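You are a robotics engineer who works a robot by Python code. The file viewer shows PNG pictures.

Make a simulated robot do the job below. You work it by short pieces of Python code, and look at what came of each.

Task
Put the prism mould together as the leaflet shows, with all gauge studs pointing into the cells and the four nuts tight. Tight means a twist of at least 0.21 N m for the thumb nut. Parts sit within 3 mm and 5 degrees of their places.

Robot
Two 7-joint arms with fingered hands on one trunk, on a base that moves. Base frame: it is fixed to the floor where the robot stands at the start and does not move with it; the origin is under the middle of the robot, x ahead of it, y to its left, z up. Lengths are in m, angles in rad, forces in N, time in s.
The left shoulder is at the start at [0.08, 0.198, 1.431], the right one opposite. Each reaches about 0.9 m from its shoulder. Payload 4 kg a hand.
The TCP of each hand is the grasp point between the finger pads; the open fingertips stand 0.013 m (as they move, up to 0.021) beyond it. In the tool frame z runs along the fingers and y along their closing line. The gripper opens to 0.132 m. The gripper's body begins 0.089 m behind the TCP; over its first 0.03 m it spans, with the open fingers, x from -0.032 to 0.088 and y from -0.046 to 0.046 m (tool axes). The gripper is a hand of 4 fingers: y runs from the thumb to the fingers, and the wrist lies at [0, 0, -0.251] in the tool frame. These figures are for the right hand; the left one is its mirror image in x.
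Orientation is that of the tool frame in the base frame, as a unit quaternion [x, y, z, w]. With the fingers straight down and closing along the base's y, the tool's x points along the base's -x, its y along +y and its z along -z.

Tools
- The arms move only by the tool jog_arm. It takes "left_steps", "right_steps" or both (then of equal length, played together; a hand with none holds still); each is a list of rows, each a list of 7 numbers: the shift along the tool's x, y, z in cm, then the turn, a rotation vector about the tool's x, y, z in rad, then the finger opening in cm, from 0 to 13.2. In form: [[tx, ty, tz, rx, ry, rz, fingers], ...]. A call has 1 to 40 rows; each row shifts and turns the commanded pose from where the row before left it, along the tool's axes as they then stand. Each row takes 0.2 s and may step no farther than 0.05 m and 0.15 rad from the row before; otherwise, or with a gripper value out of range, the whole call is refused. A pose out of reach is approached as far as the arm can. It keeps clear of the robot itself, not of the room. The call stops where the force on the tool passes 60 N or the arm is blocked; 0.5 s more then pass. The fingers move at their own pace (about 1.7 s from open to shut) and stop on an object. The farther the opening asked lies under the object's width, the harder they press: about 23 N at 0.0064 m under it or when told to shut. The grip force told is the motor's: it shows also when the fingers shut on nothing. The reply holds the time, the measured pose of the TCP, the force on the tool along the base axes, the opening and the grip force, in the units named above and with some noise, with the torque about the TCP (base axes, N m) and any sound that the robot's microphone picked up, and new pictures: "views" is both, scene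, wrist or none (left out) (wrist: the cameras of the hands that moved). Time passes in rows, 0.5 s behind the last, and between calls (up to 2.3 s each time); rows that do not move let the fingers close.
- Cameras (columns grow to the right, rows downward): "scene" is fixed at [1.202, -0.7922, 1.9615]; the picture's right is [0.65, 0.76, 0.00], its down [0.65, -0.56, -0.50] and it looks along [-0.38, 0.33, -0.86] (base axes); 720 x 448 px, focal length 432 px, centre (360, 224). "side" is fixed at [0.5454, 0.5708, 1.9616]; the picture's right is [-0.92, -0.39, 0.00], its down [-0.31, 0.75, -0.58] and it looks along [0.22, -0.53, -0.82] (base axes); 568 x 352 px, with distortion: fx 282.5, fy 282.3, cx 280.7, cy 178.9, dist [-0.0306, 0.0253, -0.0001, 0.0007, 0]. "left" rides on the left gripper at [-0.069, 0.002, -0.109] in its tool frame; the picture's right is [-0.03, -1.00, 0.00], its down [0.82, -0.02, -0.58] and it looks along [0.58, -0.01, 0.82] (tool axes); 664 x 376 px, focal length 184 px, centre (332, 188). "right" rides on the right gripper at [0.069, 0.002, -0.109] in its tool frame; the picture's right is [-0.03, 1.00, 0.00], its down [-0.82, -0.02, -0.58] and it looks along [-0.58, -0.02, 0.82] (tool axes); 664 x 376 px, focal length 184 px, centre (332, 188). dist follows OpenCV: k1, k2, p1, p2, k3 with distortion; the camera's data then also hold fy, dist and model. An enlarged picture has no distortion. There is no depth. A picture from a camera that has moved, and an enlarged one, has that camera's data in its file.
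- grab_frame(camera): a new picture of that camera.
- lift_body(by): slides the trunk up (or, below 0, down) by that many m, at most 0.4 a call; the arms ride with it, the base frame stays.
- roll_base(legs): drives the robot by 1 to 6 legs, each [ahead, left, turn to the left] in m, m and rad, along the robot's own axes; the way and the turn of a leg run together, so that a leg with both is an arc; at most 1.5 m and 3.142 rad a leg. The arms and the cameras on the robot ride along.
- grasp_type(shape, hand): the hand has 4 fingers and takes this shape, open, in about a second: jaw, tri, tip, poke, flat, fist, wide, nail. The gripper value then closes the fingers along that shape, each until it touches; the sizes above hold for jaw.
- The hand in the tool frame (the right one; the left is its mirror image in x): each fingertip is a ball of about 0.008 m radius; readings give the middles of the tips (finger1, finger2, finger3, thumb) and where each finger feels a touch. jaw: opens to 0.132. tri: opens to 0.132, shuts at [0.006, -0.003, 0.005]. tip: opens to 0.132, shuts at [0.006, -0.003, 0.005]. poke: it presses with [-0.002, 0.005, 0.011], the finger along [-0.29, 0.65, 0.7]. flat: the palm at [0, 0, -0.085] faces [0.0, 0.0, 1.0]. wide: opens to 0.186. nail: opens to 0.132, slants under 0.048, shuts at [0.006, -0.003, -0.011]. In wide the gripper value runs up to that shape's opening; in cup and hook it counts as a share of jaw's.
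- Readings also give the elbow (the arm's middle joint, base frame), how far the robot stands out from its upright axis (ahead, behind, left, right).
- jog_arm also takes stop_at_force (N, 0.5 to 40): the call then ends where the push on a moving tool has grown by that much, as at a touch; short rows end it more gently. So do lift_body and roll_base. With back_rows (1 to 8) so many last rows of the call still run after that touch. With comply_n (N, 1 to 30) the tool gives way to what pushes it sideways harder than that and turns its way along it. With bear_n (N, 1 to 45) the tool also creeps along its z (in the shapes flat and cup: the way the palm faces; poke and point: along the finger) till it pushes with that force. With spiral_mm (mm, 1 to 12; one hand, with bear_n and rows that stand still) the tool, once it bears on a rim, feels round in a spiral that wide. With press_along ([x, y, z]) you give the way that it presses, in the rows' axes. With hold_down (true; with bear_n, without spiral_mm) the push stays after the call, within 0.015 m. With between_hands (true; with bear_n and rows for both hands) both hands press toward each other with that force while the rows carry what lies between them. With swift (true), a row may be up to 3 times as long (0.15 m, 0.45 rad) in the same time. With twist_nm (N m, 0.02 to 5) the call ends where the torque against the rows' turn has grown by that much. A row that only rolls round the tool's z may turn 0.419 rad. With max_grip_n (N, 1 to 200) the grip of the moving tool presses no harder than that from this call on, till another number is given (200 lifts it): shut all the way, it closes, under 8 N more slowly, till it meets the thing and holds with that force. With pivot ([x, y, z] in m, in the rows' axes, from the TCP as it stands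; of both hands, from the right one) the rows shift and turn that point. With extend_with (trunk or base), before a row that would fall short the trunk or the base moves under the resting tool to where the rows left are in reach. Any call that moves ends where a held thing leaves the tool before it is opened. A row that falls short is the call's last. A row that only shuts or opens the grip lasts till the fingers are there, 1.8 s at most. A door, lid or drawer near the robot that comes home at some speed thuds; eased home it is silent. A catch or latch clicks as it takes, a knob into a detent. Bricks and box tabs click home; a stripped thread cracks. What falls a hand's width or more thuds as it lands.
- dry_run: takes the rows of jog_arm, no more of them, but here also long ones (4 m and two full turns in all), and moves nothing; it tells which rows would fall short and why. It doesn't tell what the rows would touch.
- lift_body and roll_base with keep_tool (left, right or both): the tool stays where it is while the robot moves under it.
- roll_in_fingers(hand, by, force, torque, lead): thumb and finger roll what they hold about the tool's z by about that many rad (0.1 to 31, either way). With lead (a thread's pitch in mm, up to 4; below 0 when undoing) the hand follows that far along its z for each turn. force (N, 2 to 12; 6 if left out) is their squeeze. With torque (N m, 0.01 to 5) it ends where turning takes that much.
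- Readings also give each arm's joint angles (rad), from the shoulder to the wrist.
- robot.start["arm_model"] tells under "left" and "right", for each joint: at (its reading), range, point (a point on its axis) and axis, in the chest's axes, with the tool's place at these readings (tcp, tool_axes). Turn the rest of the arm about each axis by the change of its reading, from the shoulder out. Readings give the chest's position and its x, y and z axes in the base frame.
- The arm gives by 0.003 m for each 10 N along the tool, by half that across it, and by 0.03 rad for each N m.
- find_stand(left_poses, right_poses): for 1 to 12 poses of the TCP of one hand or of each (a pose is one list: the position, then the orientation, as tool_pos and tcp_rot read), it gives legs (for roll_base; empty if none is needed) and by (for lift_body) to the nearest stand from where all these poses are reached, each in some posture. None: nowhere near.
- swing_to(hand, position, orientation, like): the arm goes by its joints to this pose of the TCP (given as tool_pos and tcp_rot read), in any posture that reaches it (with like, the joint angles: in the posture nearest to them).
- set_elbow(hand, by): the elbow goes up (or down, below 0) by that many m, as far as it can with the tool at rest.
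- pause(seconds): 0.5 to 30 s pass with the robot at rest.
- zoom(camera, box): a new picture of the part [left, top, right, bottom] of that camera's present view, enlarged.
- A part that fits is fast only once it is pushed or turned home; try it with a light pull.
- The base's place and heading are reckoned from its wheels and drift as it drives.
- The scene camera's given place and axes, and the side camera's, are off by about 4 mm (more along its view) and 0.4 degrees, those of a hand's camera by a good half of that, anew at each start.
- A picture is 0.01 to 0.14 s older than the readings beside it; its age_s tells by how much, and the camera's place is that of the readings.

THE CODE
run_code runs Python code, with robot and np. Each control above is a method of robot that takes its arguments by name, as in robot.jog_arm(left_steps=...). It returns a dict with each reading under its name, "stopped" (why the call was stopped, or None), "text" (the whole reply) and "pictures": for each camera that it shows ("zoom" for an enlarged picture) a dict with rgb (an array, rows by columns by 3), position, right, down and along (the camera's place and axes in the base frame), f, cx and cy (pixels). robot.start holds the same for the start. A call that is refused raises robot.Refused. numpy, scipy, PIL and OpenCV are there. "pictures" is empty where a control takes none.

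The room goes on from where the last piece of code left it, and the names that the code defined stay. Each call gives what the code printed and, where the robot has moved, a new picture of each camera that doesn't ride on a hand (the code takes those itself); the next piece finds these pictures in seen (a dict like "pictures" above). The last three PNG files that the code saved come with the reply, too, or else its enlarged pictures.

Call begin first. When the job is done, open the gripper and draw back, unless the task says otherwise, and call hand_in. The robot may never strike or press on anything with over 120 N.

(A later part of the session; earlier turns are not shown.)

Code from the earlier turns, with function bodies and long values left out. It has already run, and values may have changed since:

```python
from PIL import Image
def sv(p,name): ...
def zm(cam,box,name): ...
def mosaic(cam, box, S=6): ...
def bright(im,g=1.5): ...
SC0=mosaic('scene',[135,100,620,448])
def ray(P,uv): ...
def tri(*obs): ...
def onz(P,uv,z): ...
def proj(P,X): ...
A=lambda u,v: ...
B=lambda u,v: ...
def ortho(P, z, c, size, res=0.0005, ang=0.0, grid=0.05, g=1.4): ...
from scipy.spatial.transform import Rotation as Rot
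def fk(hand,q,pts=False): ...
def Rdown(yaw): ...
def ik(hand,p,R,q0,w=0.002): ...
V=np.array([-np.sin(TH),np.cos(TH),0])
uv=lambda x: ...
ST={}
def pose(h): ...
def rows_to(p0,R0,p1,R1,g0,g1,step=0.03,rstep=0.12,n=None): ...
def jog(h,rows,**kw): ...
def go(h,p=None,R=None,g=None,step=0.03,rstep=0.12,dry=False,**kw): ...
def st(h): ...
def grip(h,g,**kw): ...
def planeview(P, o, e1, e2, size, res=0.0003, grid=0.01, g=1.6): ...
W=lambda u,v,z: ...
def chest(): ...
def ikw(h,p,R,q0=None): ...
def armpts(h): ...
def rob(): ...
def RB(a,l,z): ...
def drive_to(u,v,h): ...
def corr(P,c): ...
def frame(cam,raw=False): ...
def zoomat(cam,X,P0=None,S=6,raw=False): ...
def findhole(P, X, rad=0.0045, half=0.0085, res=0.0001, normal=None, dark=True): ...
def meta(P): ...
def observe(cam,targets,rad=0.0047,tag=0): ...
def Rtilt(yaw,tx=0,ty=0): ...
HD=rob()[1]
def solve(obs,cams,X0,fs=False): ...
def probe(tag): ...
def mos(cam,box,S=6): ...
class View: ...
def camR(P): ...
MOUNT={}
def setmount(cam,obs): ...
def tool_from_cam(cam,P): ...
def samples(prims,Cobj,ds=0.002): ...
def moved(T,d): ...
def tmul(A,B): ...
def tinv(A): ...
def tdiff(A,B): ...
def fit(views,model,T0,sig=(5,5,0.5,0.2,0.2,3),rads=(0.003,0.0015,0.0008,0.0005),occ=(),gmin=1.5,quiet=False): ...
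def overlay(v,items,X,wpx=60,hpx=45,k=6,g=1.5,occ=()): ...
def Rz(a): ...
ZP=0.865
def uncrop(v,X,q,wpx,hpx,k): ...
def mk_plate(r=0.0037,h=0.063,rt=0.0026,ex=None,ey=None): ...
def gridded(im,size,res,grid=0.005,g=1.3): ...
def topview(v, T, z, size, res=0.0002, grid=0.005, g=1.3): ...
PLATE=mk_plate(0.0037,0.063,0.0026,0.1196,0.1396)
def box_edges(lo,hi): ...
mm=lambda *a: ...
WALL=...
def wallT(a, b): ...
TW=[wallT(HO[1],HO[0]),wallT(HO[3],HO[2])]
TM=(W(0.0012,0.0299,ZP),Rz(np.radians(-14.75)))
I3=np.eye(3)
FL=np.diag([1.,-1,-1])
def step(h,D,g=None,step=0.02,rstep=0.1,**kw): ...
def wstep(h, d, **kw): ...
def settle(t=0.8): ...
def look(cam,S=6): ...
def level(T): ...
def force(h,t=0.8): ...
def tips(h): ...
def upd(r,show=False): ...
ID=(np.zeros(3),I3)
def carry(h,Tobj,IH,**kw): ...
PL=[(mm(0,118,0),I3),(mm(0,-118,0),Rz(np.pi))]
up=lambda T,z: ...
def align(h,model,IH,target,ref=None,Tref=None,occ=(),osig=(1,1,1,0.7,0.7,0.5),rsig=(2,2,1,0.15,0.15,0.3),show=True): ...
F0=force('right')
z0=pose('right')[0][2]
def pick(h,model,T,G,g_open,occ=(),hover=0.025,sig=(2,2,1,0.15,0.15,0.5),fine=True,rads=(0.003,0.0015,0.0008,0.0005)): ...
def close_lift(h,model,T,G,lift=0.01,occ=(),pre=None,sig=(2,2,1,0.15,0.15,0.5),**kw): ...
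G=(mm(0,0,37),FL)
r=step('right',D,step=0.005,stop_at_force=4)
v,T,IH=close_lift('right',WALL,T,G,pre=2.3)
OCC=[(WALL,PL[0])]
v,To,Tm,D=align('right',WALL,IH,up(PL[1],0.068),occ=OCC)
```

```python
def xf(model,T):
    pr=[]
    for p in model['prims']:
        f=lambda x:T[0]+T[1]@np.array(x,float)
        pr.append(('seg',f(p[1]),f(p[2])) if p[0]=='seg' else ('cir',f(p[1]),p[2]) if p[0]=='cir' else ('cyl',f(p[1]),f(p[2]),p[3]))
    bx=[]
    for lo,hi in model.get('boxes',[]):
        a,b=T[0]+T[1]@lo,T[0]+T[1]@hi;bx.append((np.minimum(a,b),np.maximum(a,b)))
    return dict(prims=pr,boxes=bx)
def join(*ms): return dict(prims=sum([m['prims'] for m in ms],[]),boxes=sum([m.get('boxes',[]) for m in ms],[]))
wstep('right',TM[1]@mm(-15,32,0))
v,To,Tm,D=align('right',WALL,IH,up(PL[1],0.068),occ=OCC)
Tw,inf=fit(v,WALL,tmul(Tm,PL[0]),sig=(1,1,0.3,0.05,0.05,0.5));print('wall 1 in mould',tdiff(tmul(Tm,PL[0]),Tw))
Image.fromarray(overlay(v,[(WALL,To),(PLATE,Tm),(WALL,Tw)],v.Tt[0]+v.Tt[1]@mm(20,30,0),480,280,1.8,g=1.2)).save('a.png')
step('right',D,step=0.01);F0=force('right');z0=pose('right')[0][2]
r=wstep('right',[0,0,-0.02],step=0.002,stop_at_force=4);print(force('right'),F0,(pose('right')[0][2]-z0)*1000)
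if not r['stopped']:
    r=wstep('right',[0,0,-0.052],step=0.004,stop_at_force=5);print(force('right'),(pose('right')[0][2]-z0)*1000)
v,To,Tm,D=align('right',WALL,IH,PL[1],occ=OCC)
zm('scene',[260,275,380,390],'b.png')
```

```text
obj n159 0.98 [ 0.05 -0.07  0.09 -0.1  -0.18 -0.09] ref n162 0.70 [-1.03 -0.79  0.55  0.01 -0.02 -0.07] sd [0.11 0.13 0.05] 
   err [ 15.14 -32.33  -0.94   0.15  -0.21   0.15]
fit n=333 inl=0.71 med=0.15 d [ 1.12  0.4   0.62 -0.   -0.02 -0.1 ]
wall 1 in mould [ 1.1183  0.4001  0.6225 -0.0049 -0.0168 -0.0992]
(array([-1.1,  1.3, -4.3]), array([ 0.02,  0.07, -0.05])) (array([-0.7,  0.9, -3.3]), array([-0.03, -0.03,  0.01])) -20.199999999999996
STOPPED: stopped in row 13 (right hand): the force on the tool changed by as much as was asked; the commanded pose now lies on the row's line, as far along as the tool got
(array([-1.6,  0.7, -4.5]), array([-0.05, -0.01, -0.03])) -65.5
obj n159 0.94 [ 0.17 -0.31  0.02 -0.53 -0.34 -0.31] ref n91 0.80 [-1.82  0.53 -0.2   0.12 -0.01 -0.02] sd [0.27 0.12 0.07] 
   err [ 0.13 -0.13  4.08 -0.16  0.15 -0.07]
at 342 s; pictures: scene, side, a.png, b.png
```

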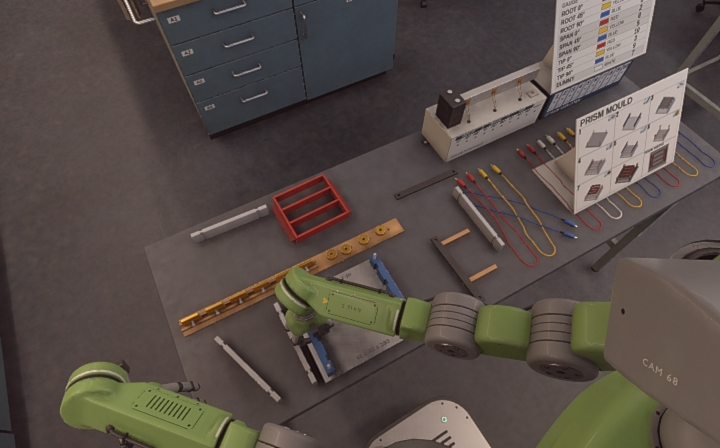

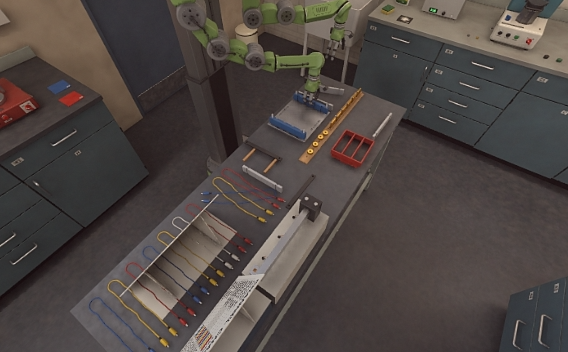

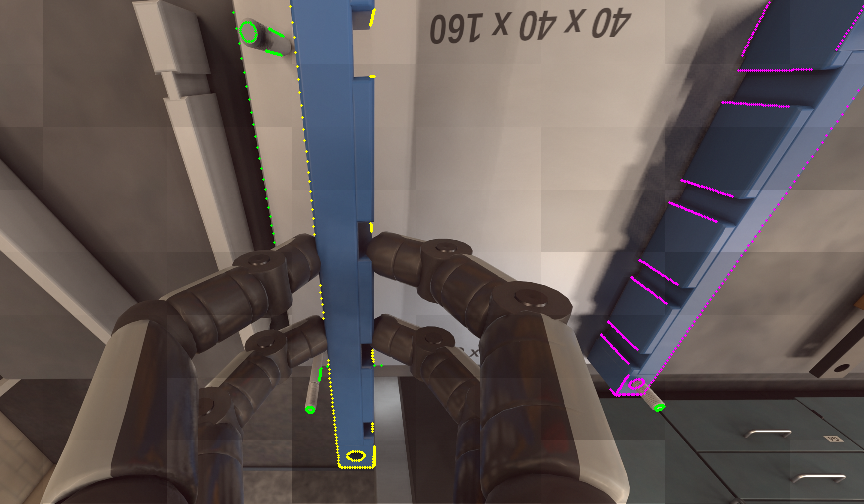

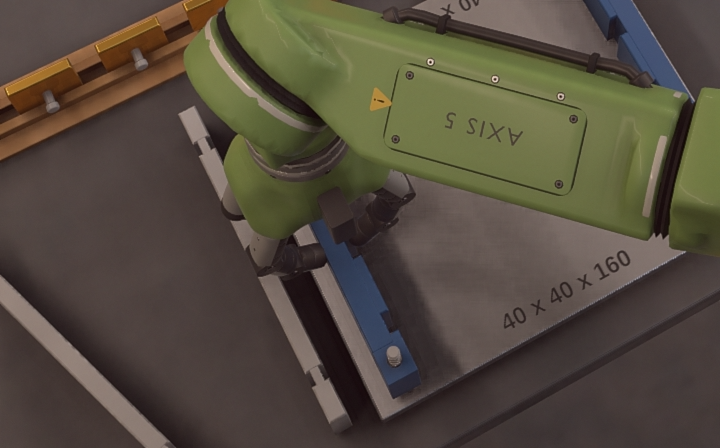

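```python
wstep('right',TM[1]@mm(0.3,-0.6,-3.2),step=0.002);print(force('right'))
wstep('right',[0,0,-0.001]);print(force('right'))
grip('right',2.2);grip('right',3.2);wstep('right',[0,0,0.07])
go('right',W(0.06,-0.10,0.98),Rdown(HD+np.pi/2),g=13.2);go('right',W(0.05,-0.10,0.97),Rdown(HD))
v=look('right');Tm,inf=fit(v,PLATE,TM,sig=(2,2,1,0.15,0.15,0.3),occ=[(tmul(TM,p),WALL['boxes']) for p in PL])
for p in PL:
    Tw,inf=fit(v,WALL,tmul(Tm,p),sig=(1,1,1,0.05,0.05,0.5))
TB=(W(-0.002,-0.136,0.85),Rz(TM[1][1,0]*1.01+0.04))
Image.fromarray(topview(v,TB,0.04,((-0.13,0.13),(-0.03,0.03)),0.00015,0.01,1.2)).save('a.png')
Image.fromarray(bright(v.crop(TB[0]+TB[1]@mm(85,0,20),150,110,6)[0],1.2)).save('b.png')
```

```text
(array([ 1.1,  2.4, -1. ]), array([0.04, 0.11, 0.  ]))
(array([ 1.1,  2.2, -0.9]), array([ 0.1 ,  0.08, -0.02]))
fit n=169 inl=0.76 med=0.05 d [-1.32  0.73  0.58 -0.    0.06  0.06]
fit n=221 inl=0.75 med=0.10 d [ 0.89 -0.55 -0.01 -0.   -0.01  0.18]
fit n=367 inl=0.88 med=0.03 d [-0.39  1.35  0.4   0.   -0.   -0.05]
at 354 s; pictures: scene, side, a.png, b.png
```

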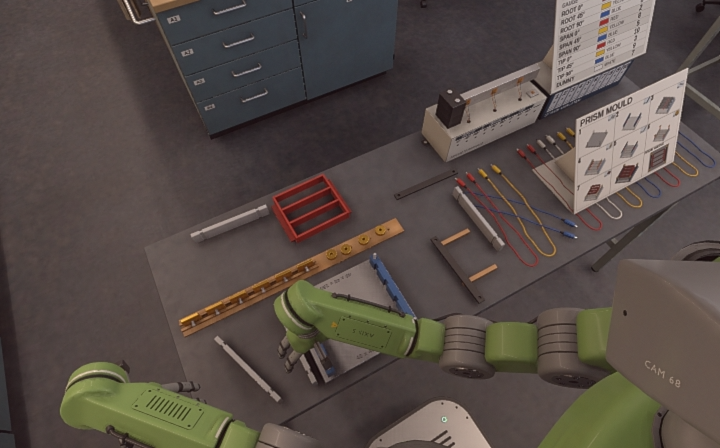

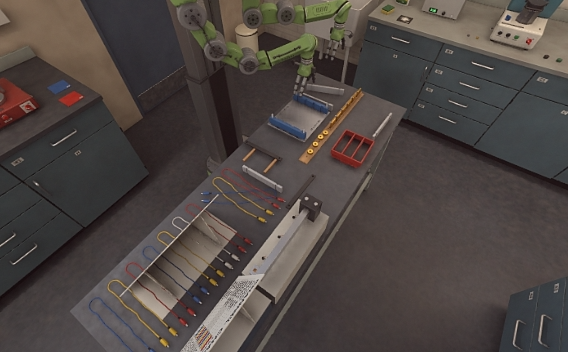

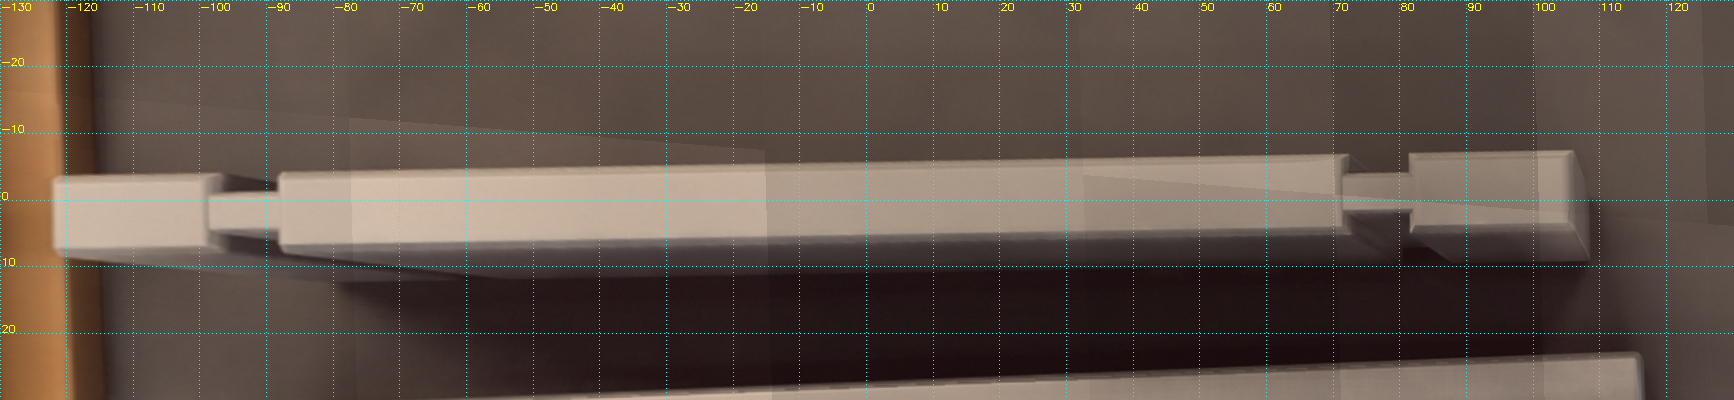

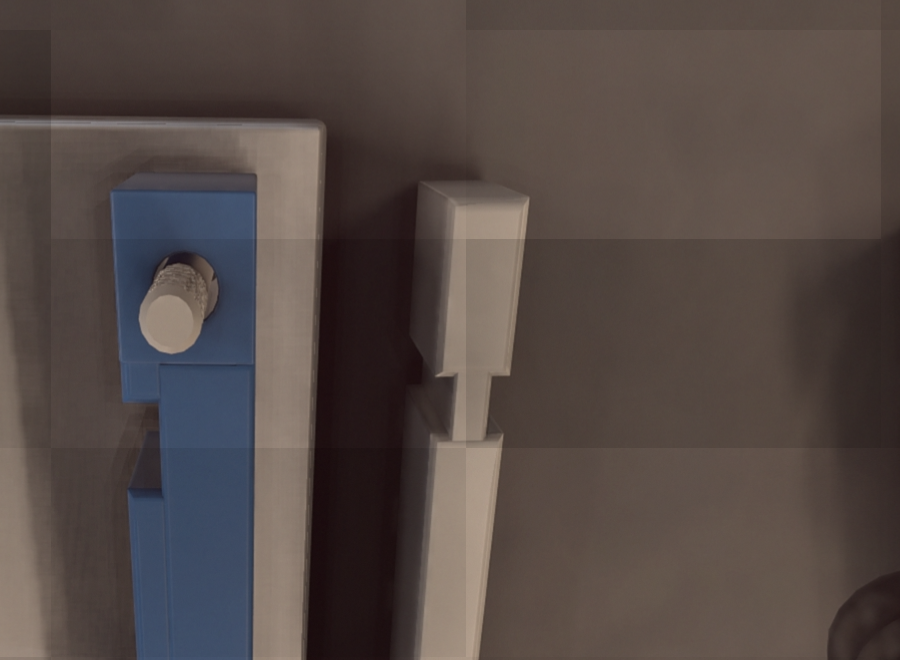

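```python
def mk_div(L=113.5,g0=80,g1=89.5,w=5.8,Hh=40,nk=2.9):
    m=dict(boxes=[(mm(-g0,-w,0),mm(g0,w,Hh)),(mm(-L,-nk,0),mm(L,nk,Hh)),(mm(g1,-w,0),mm(L,w,Hh)),(mm(-L,-w,0),mm(-g1,w,Hh))],prims=[])
    for y in(w,-w):
        for z in(0,Hh): m['prims']+=[('seg',mm(a,y,z),mm(b,y,z)) for a,b in[(-g0+1,0),(0,g0-1),(g1+1,L-1),(-L+1,-g1-1)]]
        for s_ in(1,-1):
            m['prims']+=[('seg',mm(s_*x,y,1),mm(s_*x,y,Hh-1)) for x in(g0,g1,L)]
            m['prims']+=[('seg',mm(s_*g0,np.sign(y)*nk,Hh),mm(s_*g1,np.sign(y)*nk,Hh))]
    for s_ in(1,-1):
        for z in(0,Hh): m['prims']+=[('seg',mm(s_*L,-w,z),mm(s_*L,0,z)),('seg',mm(s_*L,0,z),mm(s_*L,w,z))]
    return m
TB=moved(TB,np.array([-0.008,0.0002,0,0,0,np.radians(-0.9)]))
OC=[(tmul(Tm,p),WALL['boxes']) for p in PL]
for L in (113,113.5,114):
    for w in (5.6,5.9):
        T,inf=fit(v,mk_div(L=L,w=w),TB,sig=(2,2,0.7,0.1,0.1,1),occ=OC,quiet=True);print(L,w,inf['n'],round(inf['inl'],2),np.sqrt(np.mean(np.minimum(inf['r']**2,0.09))).round(3),inf['d'].round(2))
DIV=mk_div();TB,inf=fit(v,DIV,TB,sig=(2,2,0.7,0.1,0.1,1),occ=OC)
Image.fromarray(np.hstack([overlay(v,[(DIV,TB)],TB[0]+TB[1]@mm(a,0,25),60,70,8,g=1.3) for a in(100,-100)])).save('a.png')
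REL=[]
for (x,y,z,yw) in[(0.085,0,0.10,0),(-0.075,0,0.10,180)]:
    if yw: go('right',TM[0]+TM[1]@[0,0,0.11],Rdown(HD+np.pi/2))
    go('right',TM[0]+TM[1]@[x,y,z],Rdown(HD+np.radians(yw*0.98)),g=2)
    v=look('right');Tm,inf=fit(v,PLATE,TM,sig=(2,2,1,0.15,0.15,0.3),occ=[(tmul(TM,p),WALL['boxes']) for p in PL])
    Tws=[fit(v,WALL,tmul(Tm,p),sig=(1,1,0.1,0.03,0.03,0.5))[0] for p in PL];REL.append([tmul(tinv(Tm),T) for T in Tws])
```

```text
113 5.6 466 0.59 0.218 [ 0.82  0.32  1.31  0.15  0.04 -0.17]
113 5.9 467 0.75 0.186 [ 1.    0.16  0.36 -0.12  0.03 -0.09]
113.5 5.6 472 0.59 0.227 [ 0.25  0.2   0.68  0.14  0.02 -0.19]
113.5 5.9 473 0.81 0.182 [ 0.51  0.16  0.38 -0.11  0.03 -0.08]
114 5.6 472 0.67 0.209 [-0.16  0.38  1.52  0.16  0.03 -0.14]
114 5.9 473 0.81 0.181 [ 0.    0.11  0.08 -0.11  0.01 -0.08]
fit n=473 inl=0.63 med=0.06 d [ 0.47  0.23  0.75 -0.    0.02 -0.08]
fit n=114 inl=0.75 med=0.04 d [-0.68  0.58  0.3  -0.04  0.01 -0.02]
fit n=168 inl=0.92 med=0.06 d [ 0.66 -0.33  0.   -0.   -0.    0.23]
fit n=169 inl=0.83 med=0.10 d [-0.46  0.87  0.02 -0.    0.   -0.44]
fit n=120 inl=0.72 med=0.04 d [-1.1   0.36  0.61  0.05  0.05 -0.01]
fit n=170 inl=0.88 med=0.13 d [ 1.18  0.15  0.01 -0.    0.   -0.64]
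fit n=167 inl=0.86 med=0.09 d [-0.69  0.35  0.01  0.   -0.    0.33]
at 364 s; pictures: scene, side, a.png
```

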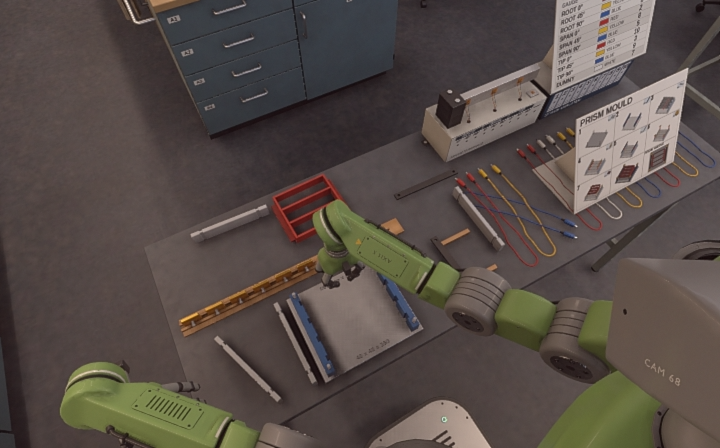

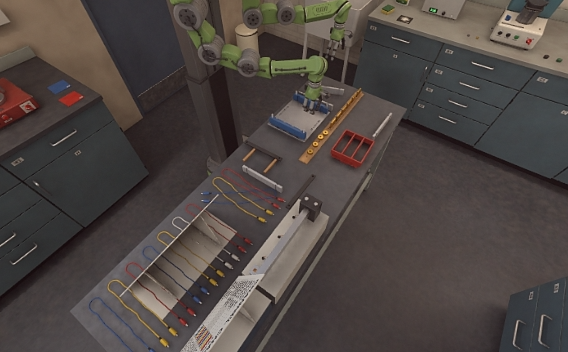

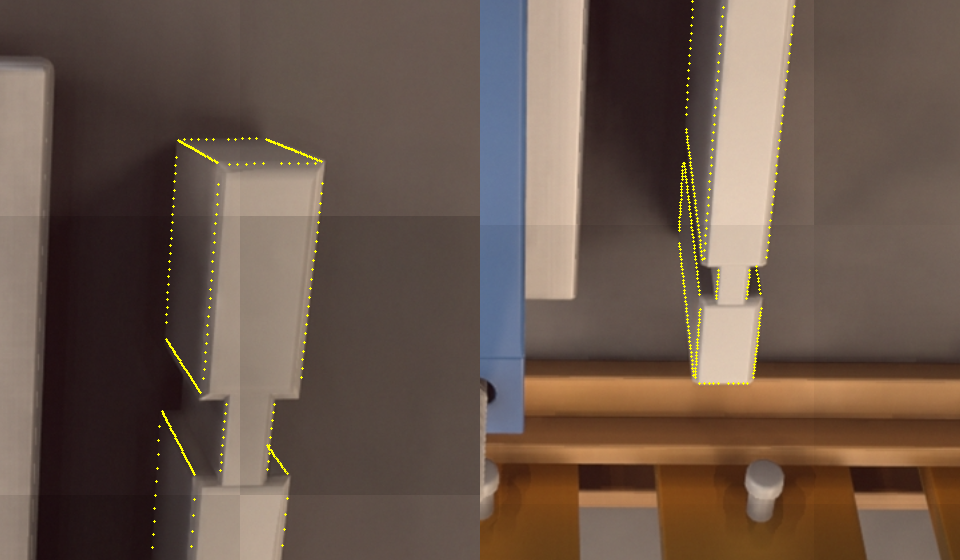

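```python
DIV=mk_div(L=113.7,w=5.9)
WP=[(mm(0.8,118.0,0),Rz(np.radians(-0.1))),(mm(0.55,-118.6,0),Rz(np.pi-np.radians(0.03)))]
MOULD=join(PLATE,xf(WALL,WP[0]),xf(WALL,WP[1]))
def slot(x):
    a=WP[0][0]+WP[0][1]@mm(x,-4,0);b=WP[1][0]+WP[1][1]@mm(-x,-4,0)
    return (a+b)/2,Rz(np.arctan2(*(a-b)[1::-1]))
# fixed cameras: tie them to the mould
def fixfit(P,pins_px):
    X=np.array([onz(P,p,0.928) for p in pins_px]);c=X.mean(0);d=(X[2]+X[3]-X[0]-X[1]);return np.array([c[0],c[1],ZP]),Rz(np.arctan2(d[1],d[0]))
TMs0=fixfit(SC0,[A(752,813),A(1238,575),A(1478,960),A(962,1241)]);print(TMs0[0])
def s2m(px,z): return tinv(TMs0)[0]+tinv(TMs0)[1]@onz(SC0,px,z)     # first scene mosaic -> mould frame
def ends(a,b,z=0.89,zb=-0.015):
    a,b=s2m(a,z),s2m(b,z);c=(a+b)/2;c[2]=zb;print(c,np.linalg.norm(a-b),np.degrees(np.arctan2(*(a-b)[1::-1])));return c,Rz(np.arctan2(*(a-b)[1::-1]))
DA=ends(B(809,872),B(528,521));DB=ends(A(880,1347),A(643,870));DC=ends(A(679,1463),A(284,1075));DD=ends(A(579,283),A(136,461))
print('B now',tmul(tinv(TM),TB)[0])
G=(mm(0,0,37),FL)
go('right',TM[0]+TM[1]@[0,0.1,0.12],Rdown(HD+np.pi/2));go('right',TM[0]+TM[1]@[-0.05,0.40,0.11],Rdown(HD),g=2.4)
T=tmul(TM,DA);H=up(tmul(T,G),0.05);go('right',H[0],H[1])
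v=look('right');T,inf=fit(v,DIV,T,sig=(6,6,0.7,0.1,0.1,2),rads=(0.006,0.004,0.002,0.001,0.0005))
Image.fromarray(overlay(v,[(DIV,T)],v.Tt[0]+v.Tt[1]@mm(20,0,20),260,260,3)).save('a.png')
```

```text
[ 0.9132 -0.5656  0.865 ]
[-0.0816  0.4563 -0.015 ] 0.22657960091017443 0.09769108529112594
[-0.0012 -0.1653 -0.015 ] 0.22657989859978103 1.3761613386173386
[ 0.0053 -0.2914 -0.015 ] 0.23265947153794472 21.312093809483958
[-0.4117 -0.1889 -0.015 ] 0.22144998377342448 88.27341585763901
B now [-0.0036 -0.1658 -0.0143]
fit n=322 inl=0.89 med=0.15 d [-1.62  0.58  0.7  -0.04 -0.    0.22]
at 373 s; pictures: scene, side, a.png
```

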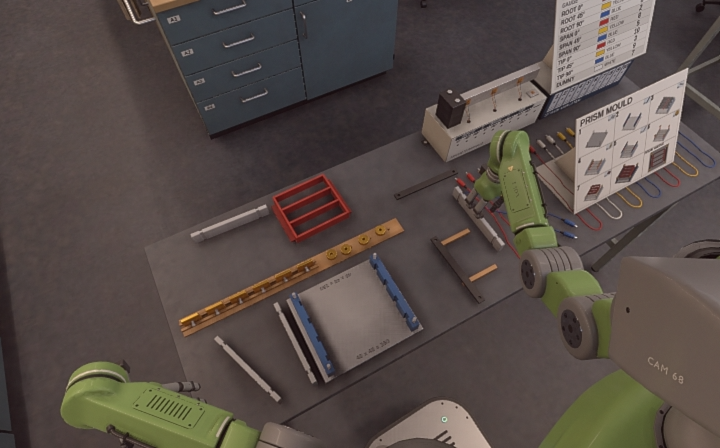

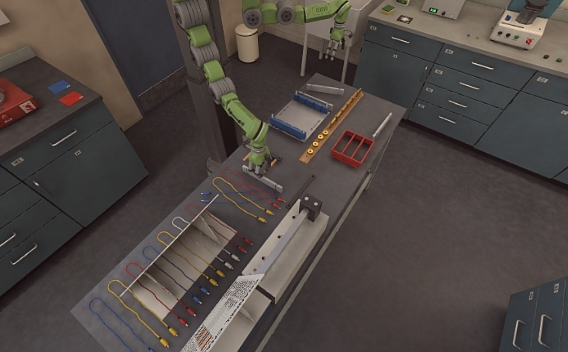

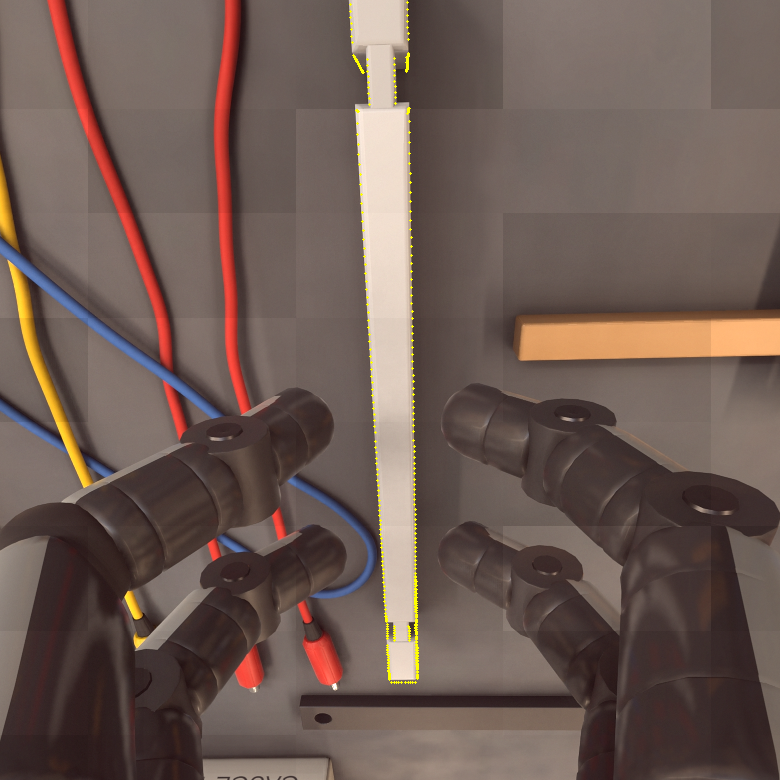

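```python
for s_ in(1,-1):
    for x in(80,89.5):
        for sy in(1,-1): DIV['prims']+=[('seg',mm(s_*x,sy*3.2,40),mm(s_*x,sy*5.6,40))]*3
v,T,D=pick('right',DIV,T,G,2.4)
r=step('right',D,step=0.005,stop_at_force=4)
v,T,IH=close_lift('right',DIV,T,G,pre=1.5)
print('IH',tdiff(G,tinv(IH)))
wstep('right',[0,0,0.085],step=0.015)
S0=slot(-78);print(S0[0],np.degrees(np.arctan2(S0[1][1,0],S0[1][0,0])))
carry('right',tmul(TM,(mm(-60,250,85),Rz(0.7))),IH,step=0.02)
carry('right',tmul(TM,up(S0,0.085)),IH,step=0.02)
carry('right',tmul(TM,up(S0,0.052)),IH,step=0.01,stop_at_force=4)
v,To,Tm,D=align('right',DIV,IH,up(S0,0.044),ref=MOULD);step('right',D)
v,To,Tm,D=align('right',DIV,IH,up(S0,0.044),ref=MOULD)
Image.fromarray(overlay(v,[(DIV,To),(MOULD,Tm)],v.Tt[0]+v.Tt[1]@mm(20,0,0),420,280,2.5,g=1.2)).save('a.png')
```

```text
fit n=335 inl=0.88 med=0.16 d [ 0.83 -1.17 -0.26 -0.04 -0.05  0.02]
fit n=346 inl=0.88 med=0.13 d [ 0.22  1.03 -0.5  -0.08 -0.06 -0.01]
to grasp [ 0.87 -0.39 16.81  0.07  0.39 -0.15]
fit n=299 inl=0.89 med=0.11 d [-0.56  0.96  0.57 -0.07 -0.03 -0.17]
tool in obj [ 0.85 -0.15  0.97  0.53  0.   -0.03]
gap 0.0077 F 23.4 tips [[17.7, 10.3, 5.0], [-18.3, 10.3, 4.7], [-17.2, -9.9, 4.7], [19.1, -10.6, 4.1]] touch [[18.2, 7.4, 5.0], [-17.9, 6.0, 4.8], [-17.6, -5.9, 4.6], [18.6, -5.4, 4.2]]
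F [-1.0, -0.2, -7.1] [0.0, 0.01, 0.01]
fit n=391 inl=0.92 med=0.05 d [ 0.17 -0.67  0.15 -1.06 -0.41 -0.11]
IH [ 0.9348 -0.1549  1.1123  1.5946 -0.4085 -0.1339]
[-0.0773 -0.0002  0.    ] 89.93961338929326
obj n390 0.86 [ 0.36 -0.23  0.25 -0.01 -0.11  0.17] ref n258 0.72 [-0.32  0.77  0.44 -0.02 -0.12  0.06] sd [0.09 0.13 0.04] 
   err [ 2.66  0.57  8.24  0.25 -0.24  0.21]
obj n390 0.85 [ 0.38 -0.23  0.22 -0.01 -0.13  0.18] ref n268 0.69 [-1.33  0.05 -0.14  0.05 -0.12 -0.08] sd [0.09 0.19 0.06] 
   err [-0.18 -0.36  1.   -0.3  -0.14 -0.26]
at 396 s; pictures: scene, side, a.png
```

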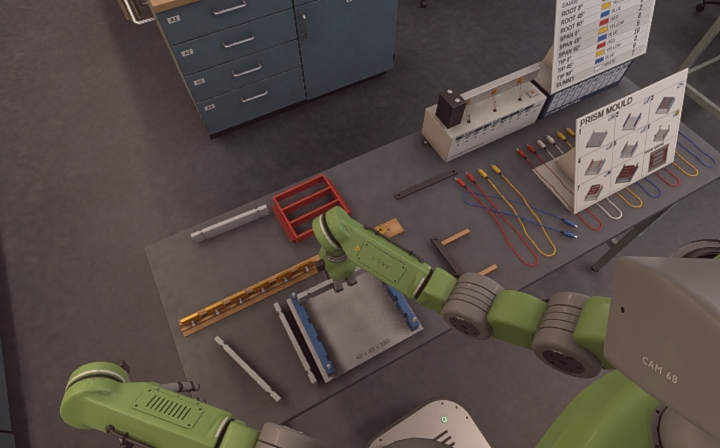

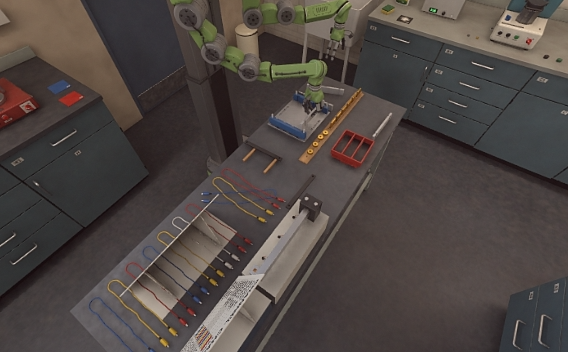

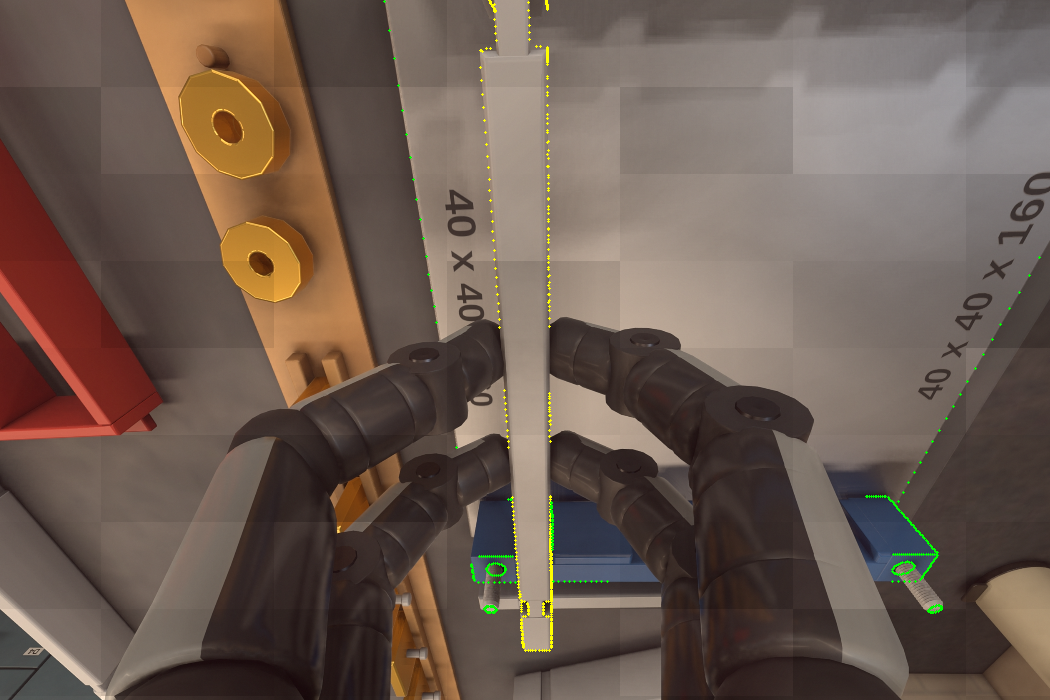

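```python
YM=np.arctan2(TM[1][1,0],TM[1][0,0])
def MW(x,y,z): return TM[0]+TM[1]@mm(x,y,z)
go('left',MW(-40,-330,130),Rdown(YM-np.pi/2));go('left',MW(-78,-215,85),Rdown(YM-np.pi/2));st('left')
vl=look('left');vr=View('right',6)
def both(v,model,To0,ref,Tref,osig=(2,2,2,1.5,0.3,0.5),rsig=(3,3,2,0.4,0.4,0.5),rads=(0.004,0.002,0.001,0.0005)):
    Tm,i2=fit(v,ref,Tref,sig=rsig,occ=[(tmul(Tref,To0),model['boxes'])],rads=rads)
    To,i1=fit(v,model,tmul(Tm,To0),sig=osig,occ=[(Tm,ref['boxes'])]);return Tm,To,i1,i2
Orel=tmul(tinv(Tm),To)
Tml,Tol,i1,i2=both(vl,DIV,Orel,MOULD,TM);print('left view err',tdiff(tmul(Tml,up(S0,0.044)),Tol),i1['sd'].round(2),i2['sd'].round(2))
Image.fromarray(overlay(vl,[(DIV,Tol),(MOULD,Tml)],MW(-78,-110,50),130,90,8,g=1.1)).save('a.png')
```

```text
left p [ 0.788  -0.7251  0.9501] uv [-0.0865 -0.1807] yaw -104.54 z [-0.0009  0.0044 -1.    ] F [0.1, 0.0, -0.1] T [-0.01, -0.03, -0.01] gap 0.132 0.1 q [0.143, 0.047, 0.937, 0.709, 2.438, 2.082, -0.88]
fit n=325 inl=0.74 med=0.15 d [ 1.41  2.81 -1.49  0.12 -0.11 -0.07]
fit n=157 inl=0.91 med=0.08 d [-0.67  1.34  1.84  1.97  0.03 -0.02]
left view err [-0.8484  0.9891  2.8242  1.6725 -0.1109 -0.2816] [1.03 0.4  0.76 0.33 0.28 0.17] [0.09 0.41 0.39 0.07 0.1  0.04]
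at 401 s; pictures: scene, side, a.png
```

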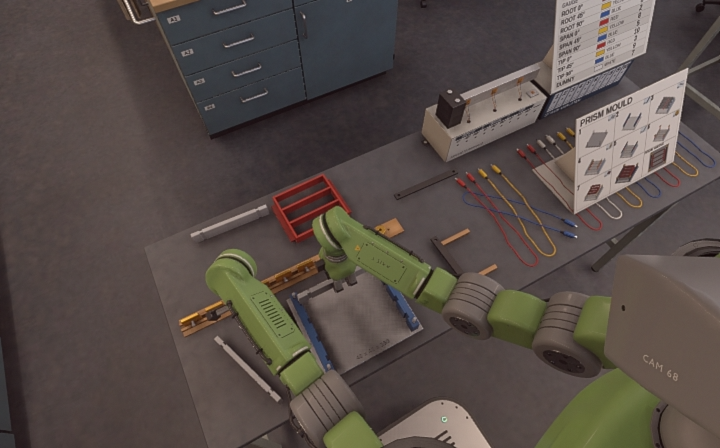

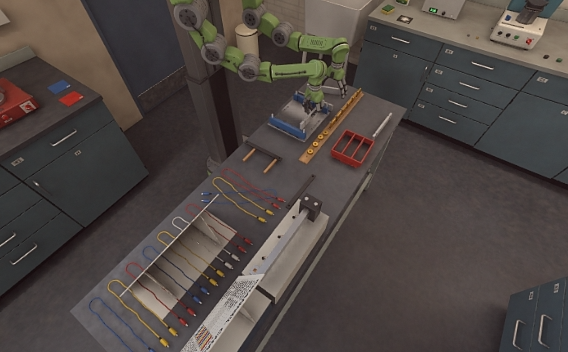

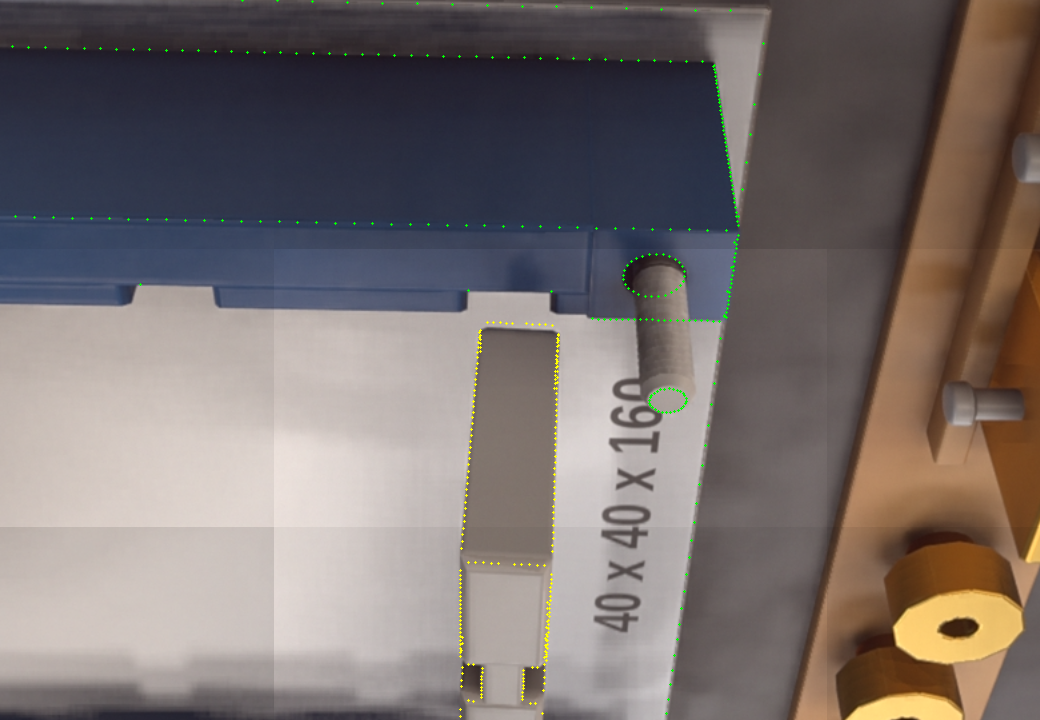

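```python
def rebase(v,Tfit,Tcan):
    X=tmul(Tcan,tinv(Tfit));P=dict(v.P);P['position']=X[0]+X[1]@P['position']
    for k in('right','down','along'): P[k]=X[1]@P[k]
    v.P=P;v.C=P['position'];v.caps=[(X[0]+X[1]@a,X[0]+X[1]@b,r) for a,b,r in v.caps]
    if hasattr(v,'Tt'): v.Tt=tmul(X,v.Tt)
LAST={}
def mview(cam,ref=None,occ=(),wide=False,quiet=True):
    v=View(cam,6);ref=MOULD if ref is None else ref;cal=cam in MOUNT
    sig=(2,2,1,0.15,0.15,0.3) if cal else (3,3,2,0.4,0.4,0.5)
    Tm,inf=fit(v,ref,TM,sig=sig,occ=occ,rads=(0.004,0.002,0.001,0.0005) if (wide or not cal) else (0.003,0.0015,0.0008,0.0005),quiet=True)
    print(' ',cam,'ref n%d %.2f'%(inf['n'],inf['inl']),inf['d'].round(1),'sd',inf['sd'][[0,1,5]].round(2))
    v.raw=Tm;rebase(v,Tm,TM);return v
def align2(h,model,IH,target,other=None,ref=None,osig=(1,1,1,1.0,0.5,0.5)):
    settle();To=tmul(pose(h),IH);oc=[(To,model['boxes'])]
    vs=[mview(h,ref,oc)]+([mview(other,ref,oc)] if other else [])
    ref=MOULD if ref is None else ref
    To,i1=fit(vs,model,tmul(vs[0].Tt,IH),sig=osig,rads=(0.002,0.001,0.0005),occ=[(TM,ref['boxes'])],quiet=True)
    Td=tmul(TM,target);D=tmul(tinv(vs[0].Tt),tmul(Td,tmul(tinv(To),vs[0].Tt)))
    print('  obj n%d %.2f'%(i1['n'],i1['inl']),i1['d'].round(2),' ERR',tdiff(Td,To).round(2))
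    return vs,To,D,tmul(tinv(vs[0].Tt),To)
IH=tmul(IH,(np.zeros(3),I3));IH=moved(IH,np.r_[0,0.0011,0,np.radians(1.6),0,0])
for i in range(2):
    vs,To,D,IH=align2('right',DIV,IH,up(S0,0.043),'left');step('right',D)
vs,To,D,IH=align2('right',DIV,IH,up(S0,0.043),'left')
Image.fromarray(overlay(vs[1],[(DIV,To),(MOULD,TM)],MW(-78,-110,50),80,70,6,g=1.1)).save('a.png')
```

```text
right ref n253 0.66 [-1.2 -0.1 -0.2  0.  -0.1 -0.1] sd [0.1  0.19 0.06]
  left ref n324 0.76 [ 1.4  2.9 -1.1  0.3 -0.2 -0.1] sd [0.09 0.39 0.04]
  obj n435 0.86 [-0.06 -0.08  0.7   0.22 -0.    0.15]  ERR [-0.45  0.85  2.57  1.54 -0.01 -0.3 ]
  right ref n244 0.68 [-1.2 -0.2 -0.1  0.1 -0.1  0. ] sd [0.09 0.19 0.06]
  left ref n315 0.80 [ 1.4  3.  -1.1  0.3 -0.2 -0.1] sd [0.09 0.37 0.04]
  obj n437 0.85 [ 0.29 -0.    0.07 -0.01 -0.04  0.02]  ERR [ 0.66  0.3  -0.03  0.29 -0.05  0.22]
  right ref n238 0.71 [-0.1  0.8 -0.  -0.  -0.1  0.1] sd [0.1  0.19 0.06]
  left ref n317 0.75 [ 1.4  2.7 -1.   0.3 -0.1 -0.1] sd [0.09 0.38 0.04]
  obj n437 0.84 [-0.02  0.04 -0.    0.06  0.08  0.  ]  ERR [-0.12 -0.41 -0.87 -0.2   0.22  0.22]
at 405 s; pictures: scene, side, a.png
```

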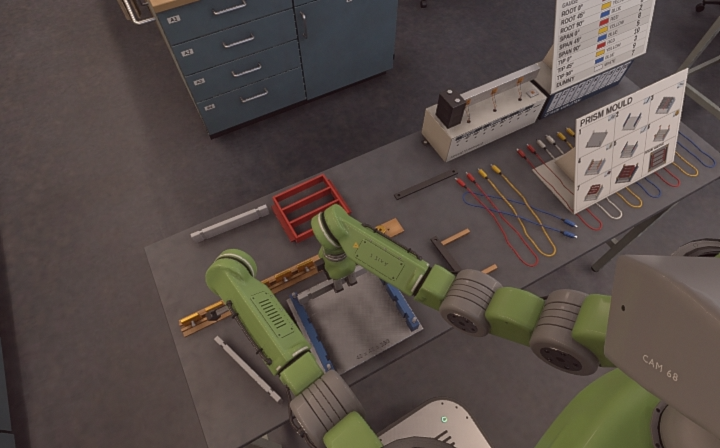

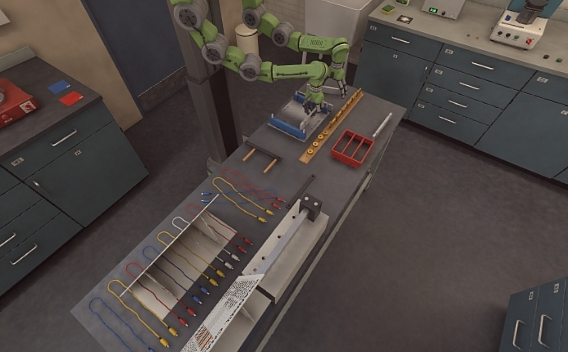

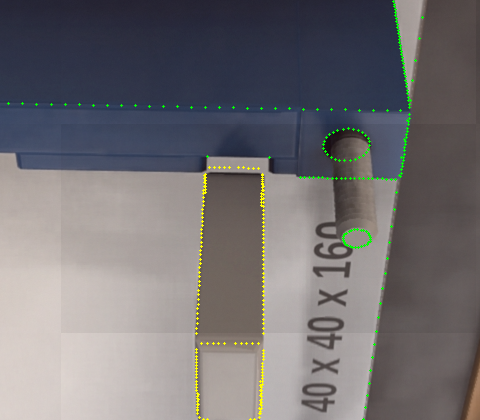

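```python
def scale(D,k): return D[0]*k,Rot.from_rotvec(Rot.from_matrix(D[1]).as_rotvec()*k).as_matrix()
step('right',scale(D,0.6));F0=force('right');z0=pose('right')[0][2]
r=wstep('right',[0,0,-0.012],step=0.001,stop_at_force=5);print(force('right'),F0,(pose('right')[0][2]-z0)*1000)
vs,To,D,IH=align2('right',DIV,IH,S0,'left')
Image.fromarray(overlay(vs[1],[(DIV,To),(MOULD,TM)],MW(-78,-110,50),80,70,6,g=1.1)).save('a.png')
```

```text
(array([-0.6, -0.3, -7.8]), array([0.  , 0.06, 0.02])) (array([ 0.2,  1. , -6.6]), array([ 0.02, -0.02, -0.02])) -12.900000000000023
  right ref n265 0.68 [-1.4 -0.4 -0.3  0.  -0.1  0. ] sd [0.1  0.18 0.06]
  left ref n300 0.75 [ 1.5  3.  -1.   0.3 -0.2 -0.1] sd [0.1  0.36 0.05]
  obj n428 0.86 [-0.23  0.21 -0.13  0.36 -0.13  0.2 ]  ERR [-0.23 -0.82 30.07  0.2  -0.05 -0.04]
at 410 s; pictures: scene, side, a.png
```

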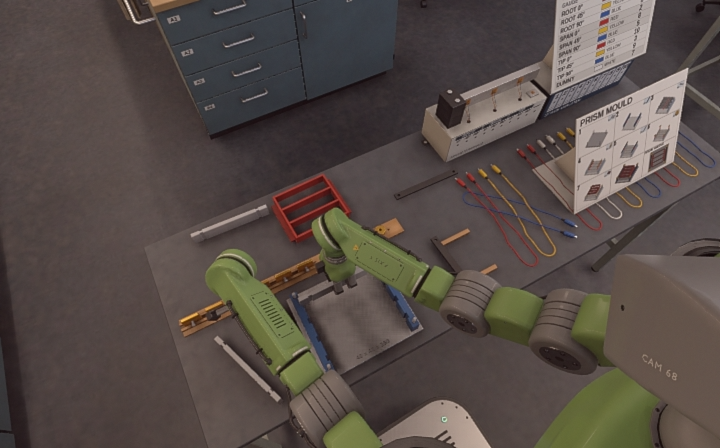

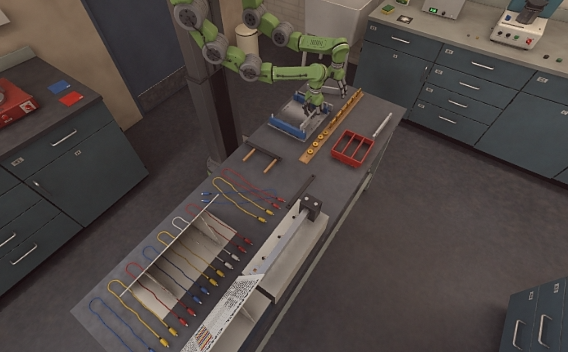

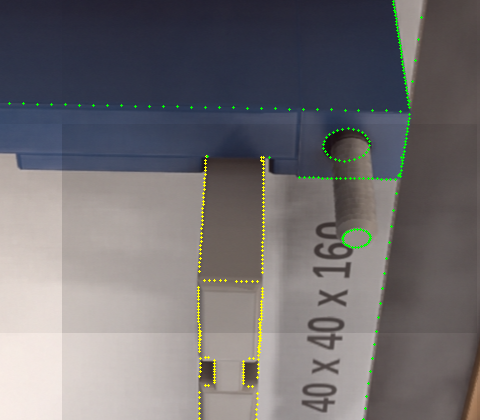

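```python
def seat(h,dist,f=6,step_=0.003):
    F0=force(h)[0];z0=pose(h)[0][2]
    r=wstep(h,[0,0,-dist],step=step_,stop_at_force=f);F=force(h)[0];print('seat dz',round((pose(h)[0][2]-z0)*1000,1),F0,F);return r
r=seat('right',0.034)
vs,To,D,IH=align2('right',DIV,IH,S0,'left');dz=tdiff(tmul(TM,S0),To)[2]
assert dz<4
wstep('right',[0,0,-max(dz,0)/1000-0.0008]);print(force('right'))
grip('right',1.4);grip('right',2.4);wstep('right',[0,0,0.07]);go('right',MW(0,330,130),Rdown(YM+np.pi*1.25))
PLACED=[S0];MOULD=join(PLATE,xf(WALL,WP[0]),xf(WALL,WP[1]))
CAL=[]
Rl=lambda yaw,tx=0,ty=0:Rtilt(YM+np.radians(yaw),tx,ty)
for (x,y,z,yw,tx,ty) in [(-60,-190,110,-90,0,0),(0,-140,120,-90,0,-12),(40,-80,120,-45,0,0),(70,-20,115,0,0,0),(60,-60,130,0,12,0),(30,10,120,45,0,0),(0,40,115,80,0,0),(30,-20,120,0,-10,0),(-20,-100,120,-90,0,0),(-70,-40,115,-140,0,0),(-80,-20,120,-180,0,0),(-60,-100,125,-170,10,-10)]:
    go('left',MW(x,y,z),Rl(yw,tx,ty),g=6);v=look('left')
    Tm,inf=fit(v,MOULD,TM,sig=(3,3,2,0.4,0.4,0.5),occ=[(tmul(TM,S0),DIV['boxes'])],rads=(0.005,0.003,0.0015,0.0008,0.0005))
    CAL.append(dict(cam='left',P=meta(v.P),Tm=Tm,pose=pose('left'),inf=dict(n=inf['n'],inl=inf['inl'],sd=inf['sd'])))
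sv(frame('left'),'a.png')
```

```text
STOPPED: stopped in row 12 (right hand): the force on the tool changed by as much as was asked; the commanded pose now lies on the row's line, as far along as the tool got
seat dz -26.3 [-1.8 -0.1 -7.2] [-0.9  0.8 -8.4]
  right ref n292 0.68 [-2.1 -0.4 -0.4  0.  -0.1  0. ] sd [0.11 0.16 0.05]
  left ref n277 0.79 [ 1.5  3.2 -1.2  0.3 -0.1 -0.1] sd [0.13 0.41 0.06]
  obj n426 0.85 [ 0.23 -0.07 -0.04 -0.01 -0.12  0.07]  ERR [ 0.11 -0.44  2.84  0.1  -0.1  -0.03]
(array([-1.2,  2.7, -4.4]), array([ 0.02, -0.03,  0.  ]))
fit n=444 inl=0.70 med=0.17 d [ 3.15  2.84 -2.38  0.07 -0.09 -0.09]
fit n=200 inl=0.79 med=0.07 d [ 1.42  0.96 -1.36 -0.01  0.12  0.08]
fit n=467 inl=0.70 med=0.09 d [ 1.11  1.33 -0.85  0.18  0.08  0.01]
fit n=528 inl=0.76 med=0.14 d [-1.88  1.09 -0.45  0.18 -0.13  0.05]
fit n=690 inl=0.77 med=0.13 d [-1.6   3.35 -1.25  0.09 -0.19 -0.03]
fit n=474 inl=0.71 med=0.14 d [-2.47  1.7  -0.43  0.2  -0.02  0.02]
fit n=647 inl=0.72 med=0.11 d [-2.72 -0.74  0.46  0.19  0.06 -0.08]
fit n=491 inl=0.69 med=0.13 d [-1.64  1.69  2.13 -0.26  0.17 -0.03]
fit n=745 inl=0.76 med=0.11 d [ 2.49  1.82 -0.33 -0.21  0.01  0.03]
fit n=538 inl=0.65 med=0.15 d [ 2.36 -2.47 -1.04 -0.34  0.14  0.03]
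fit n=527 inl=0.67 med=0.15 d [ 0.33 -4.31 -1.46 -0.24  0.27 -0.05]
fit n=617 inl=0.78 med=0.08 d [ 0.92 -2.07 -1.76 -0.21  0.31 -0.02]
at 458 s; pictures: scene, side, a.png
```

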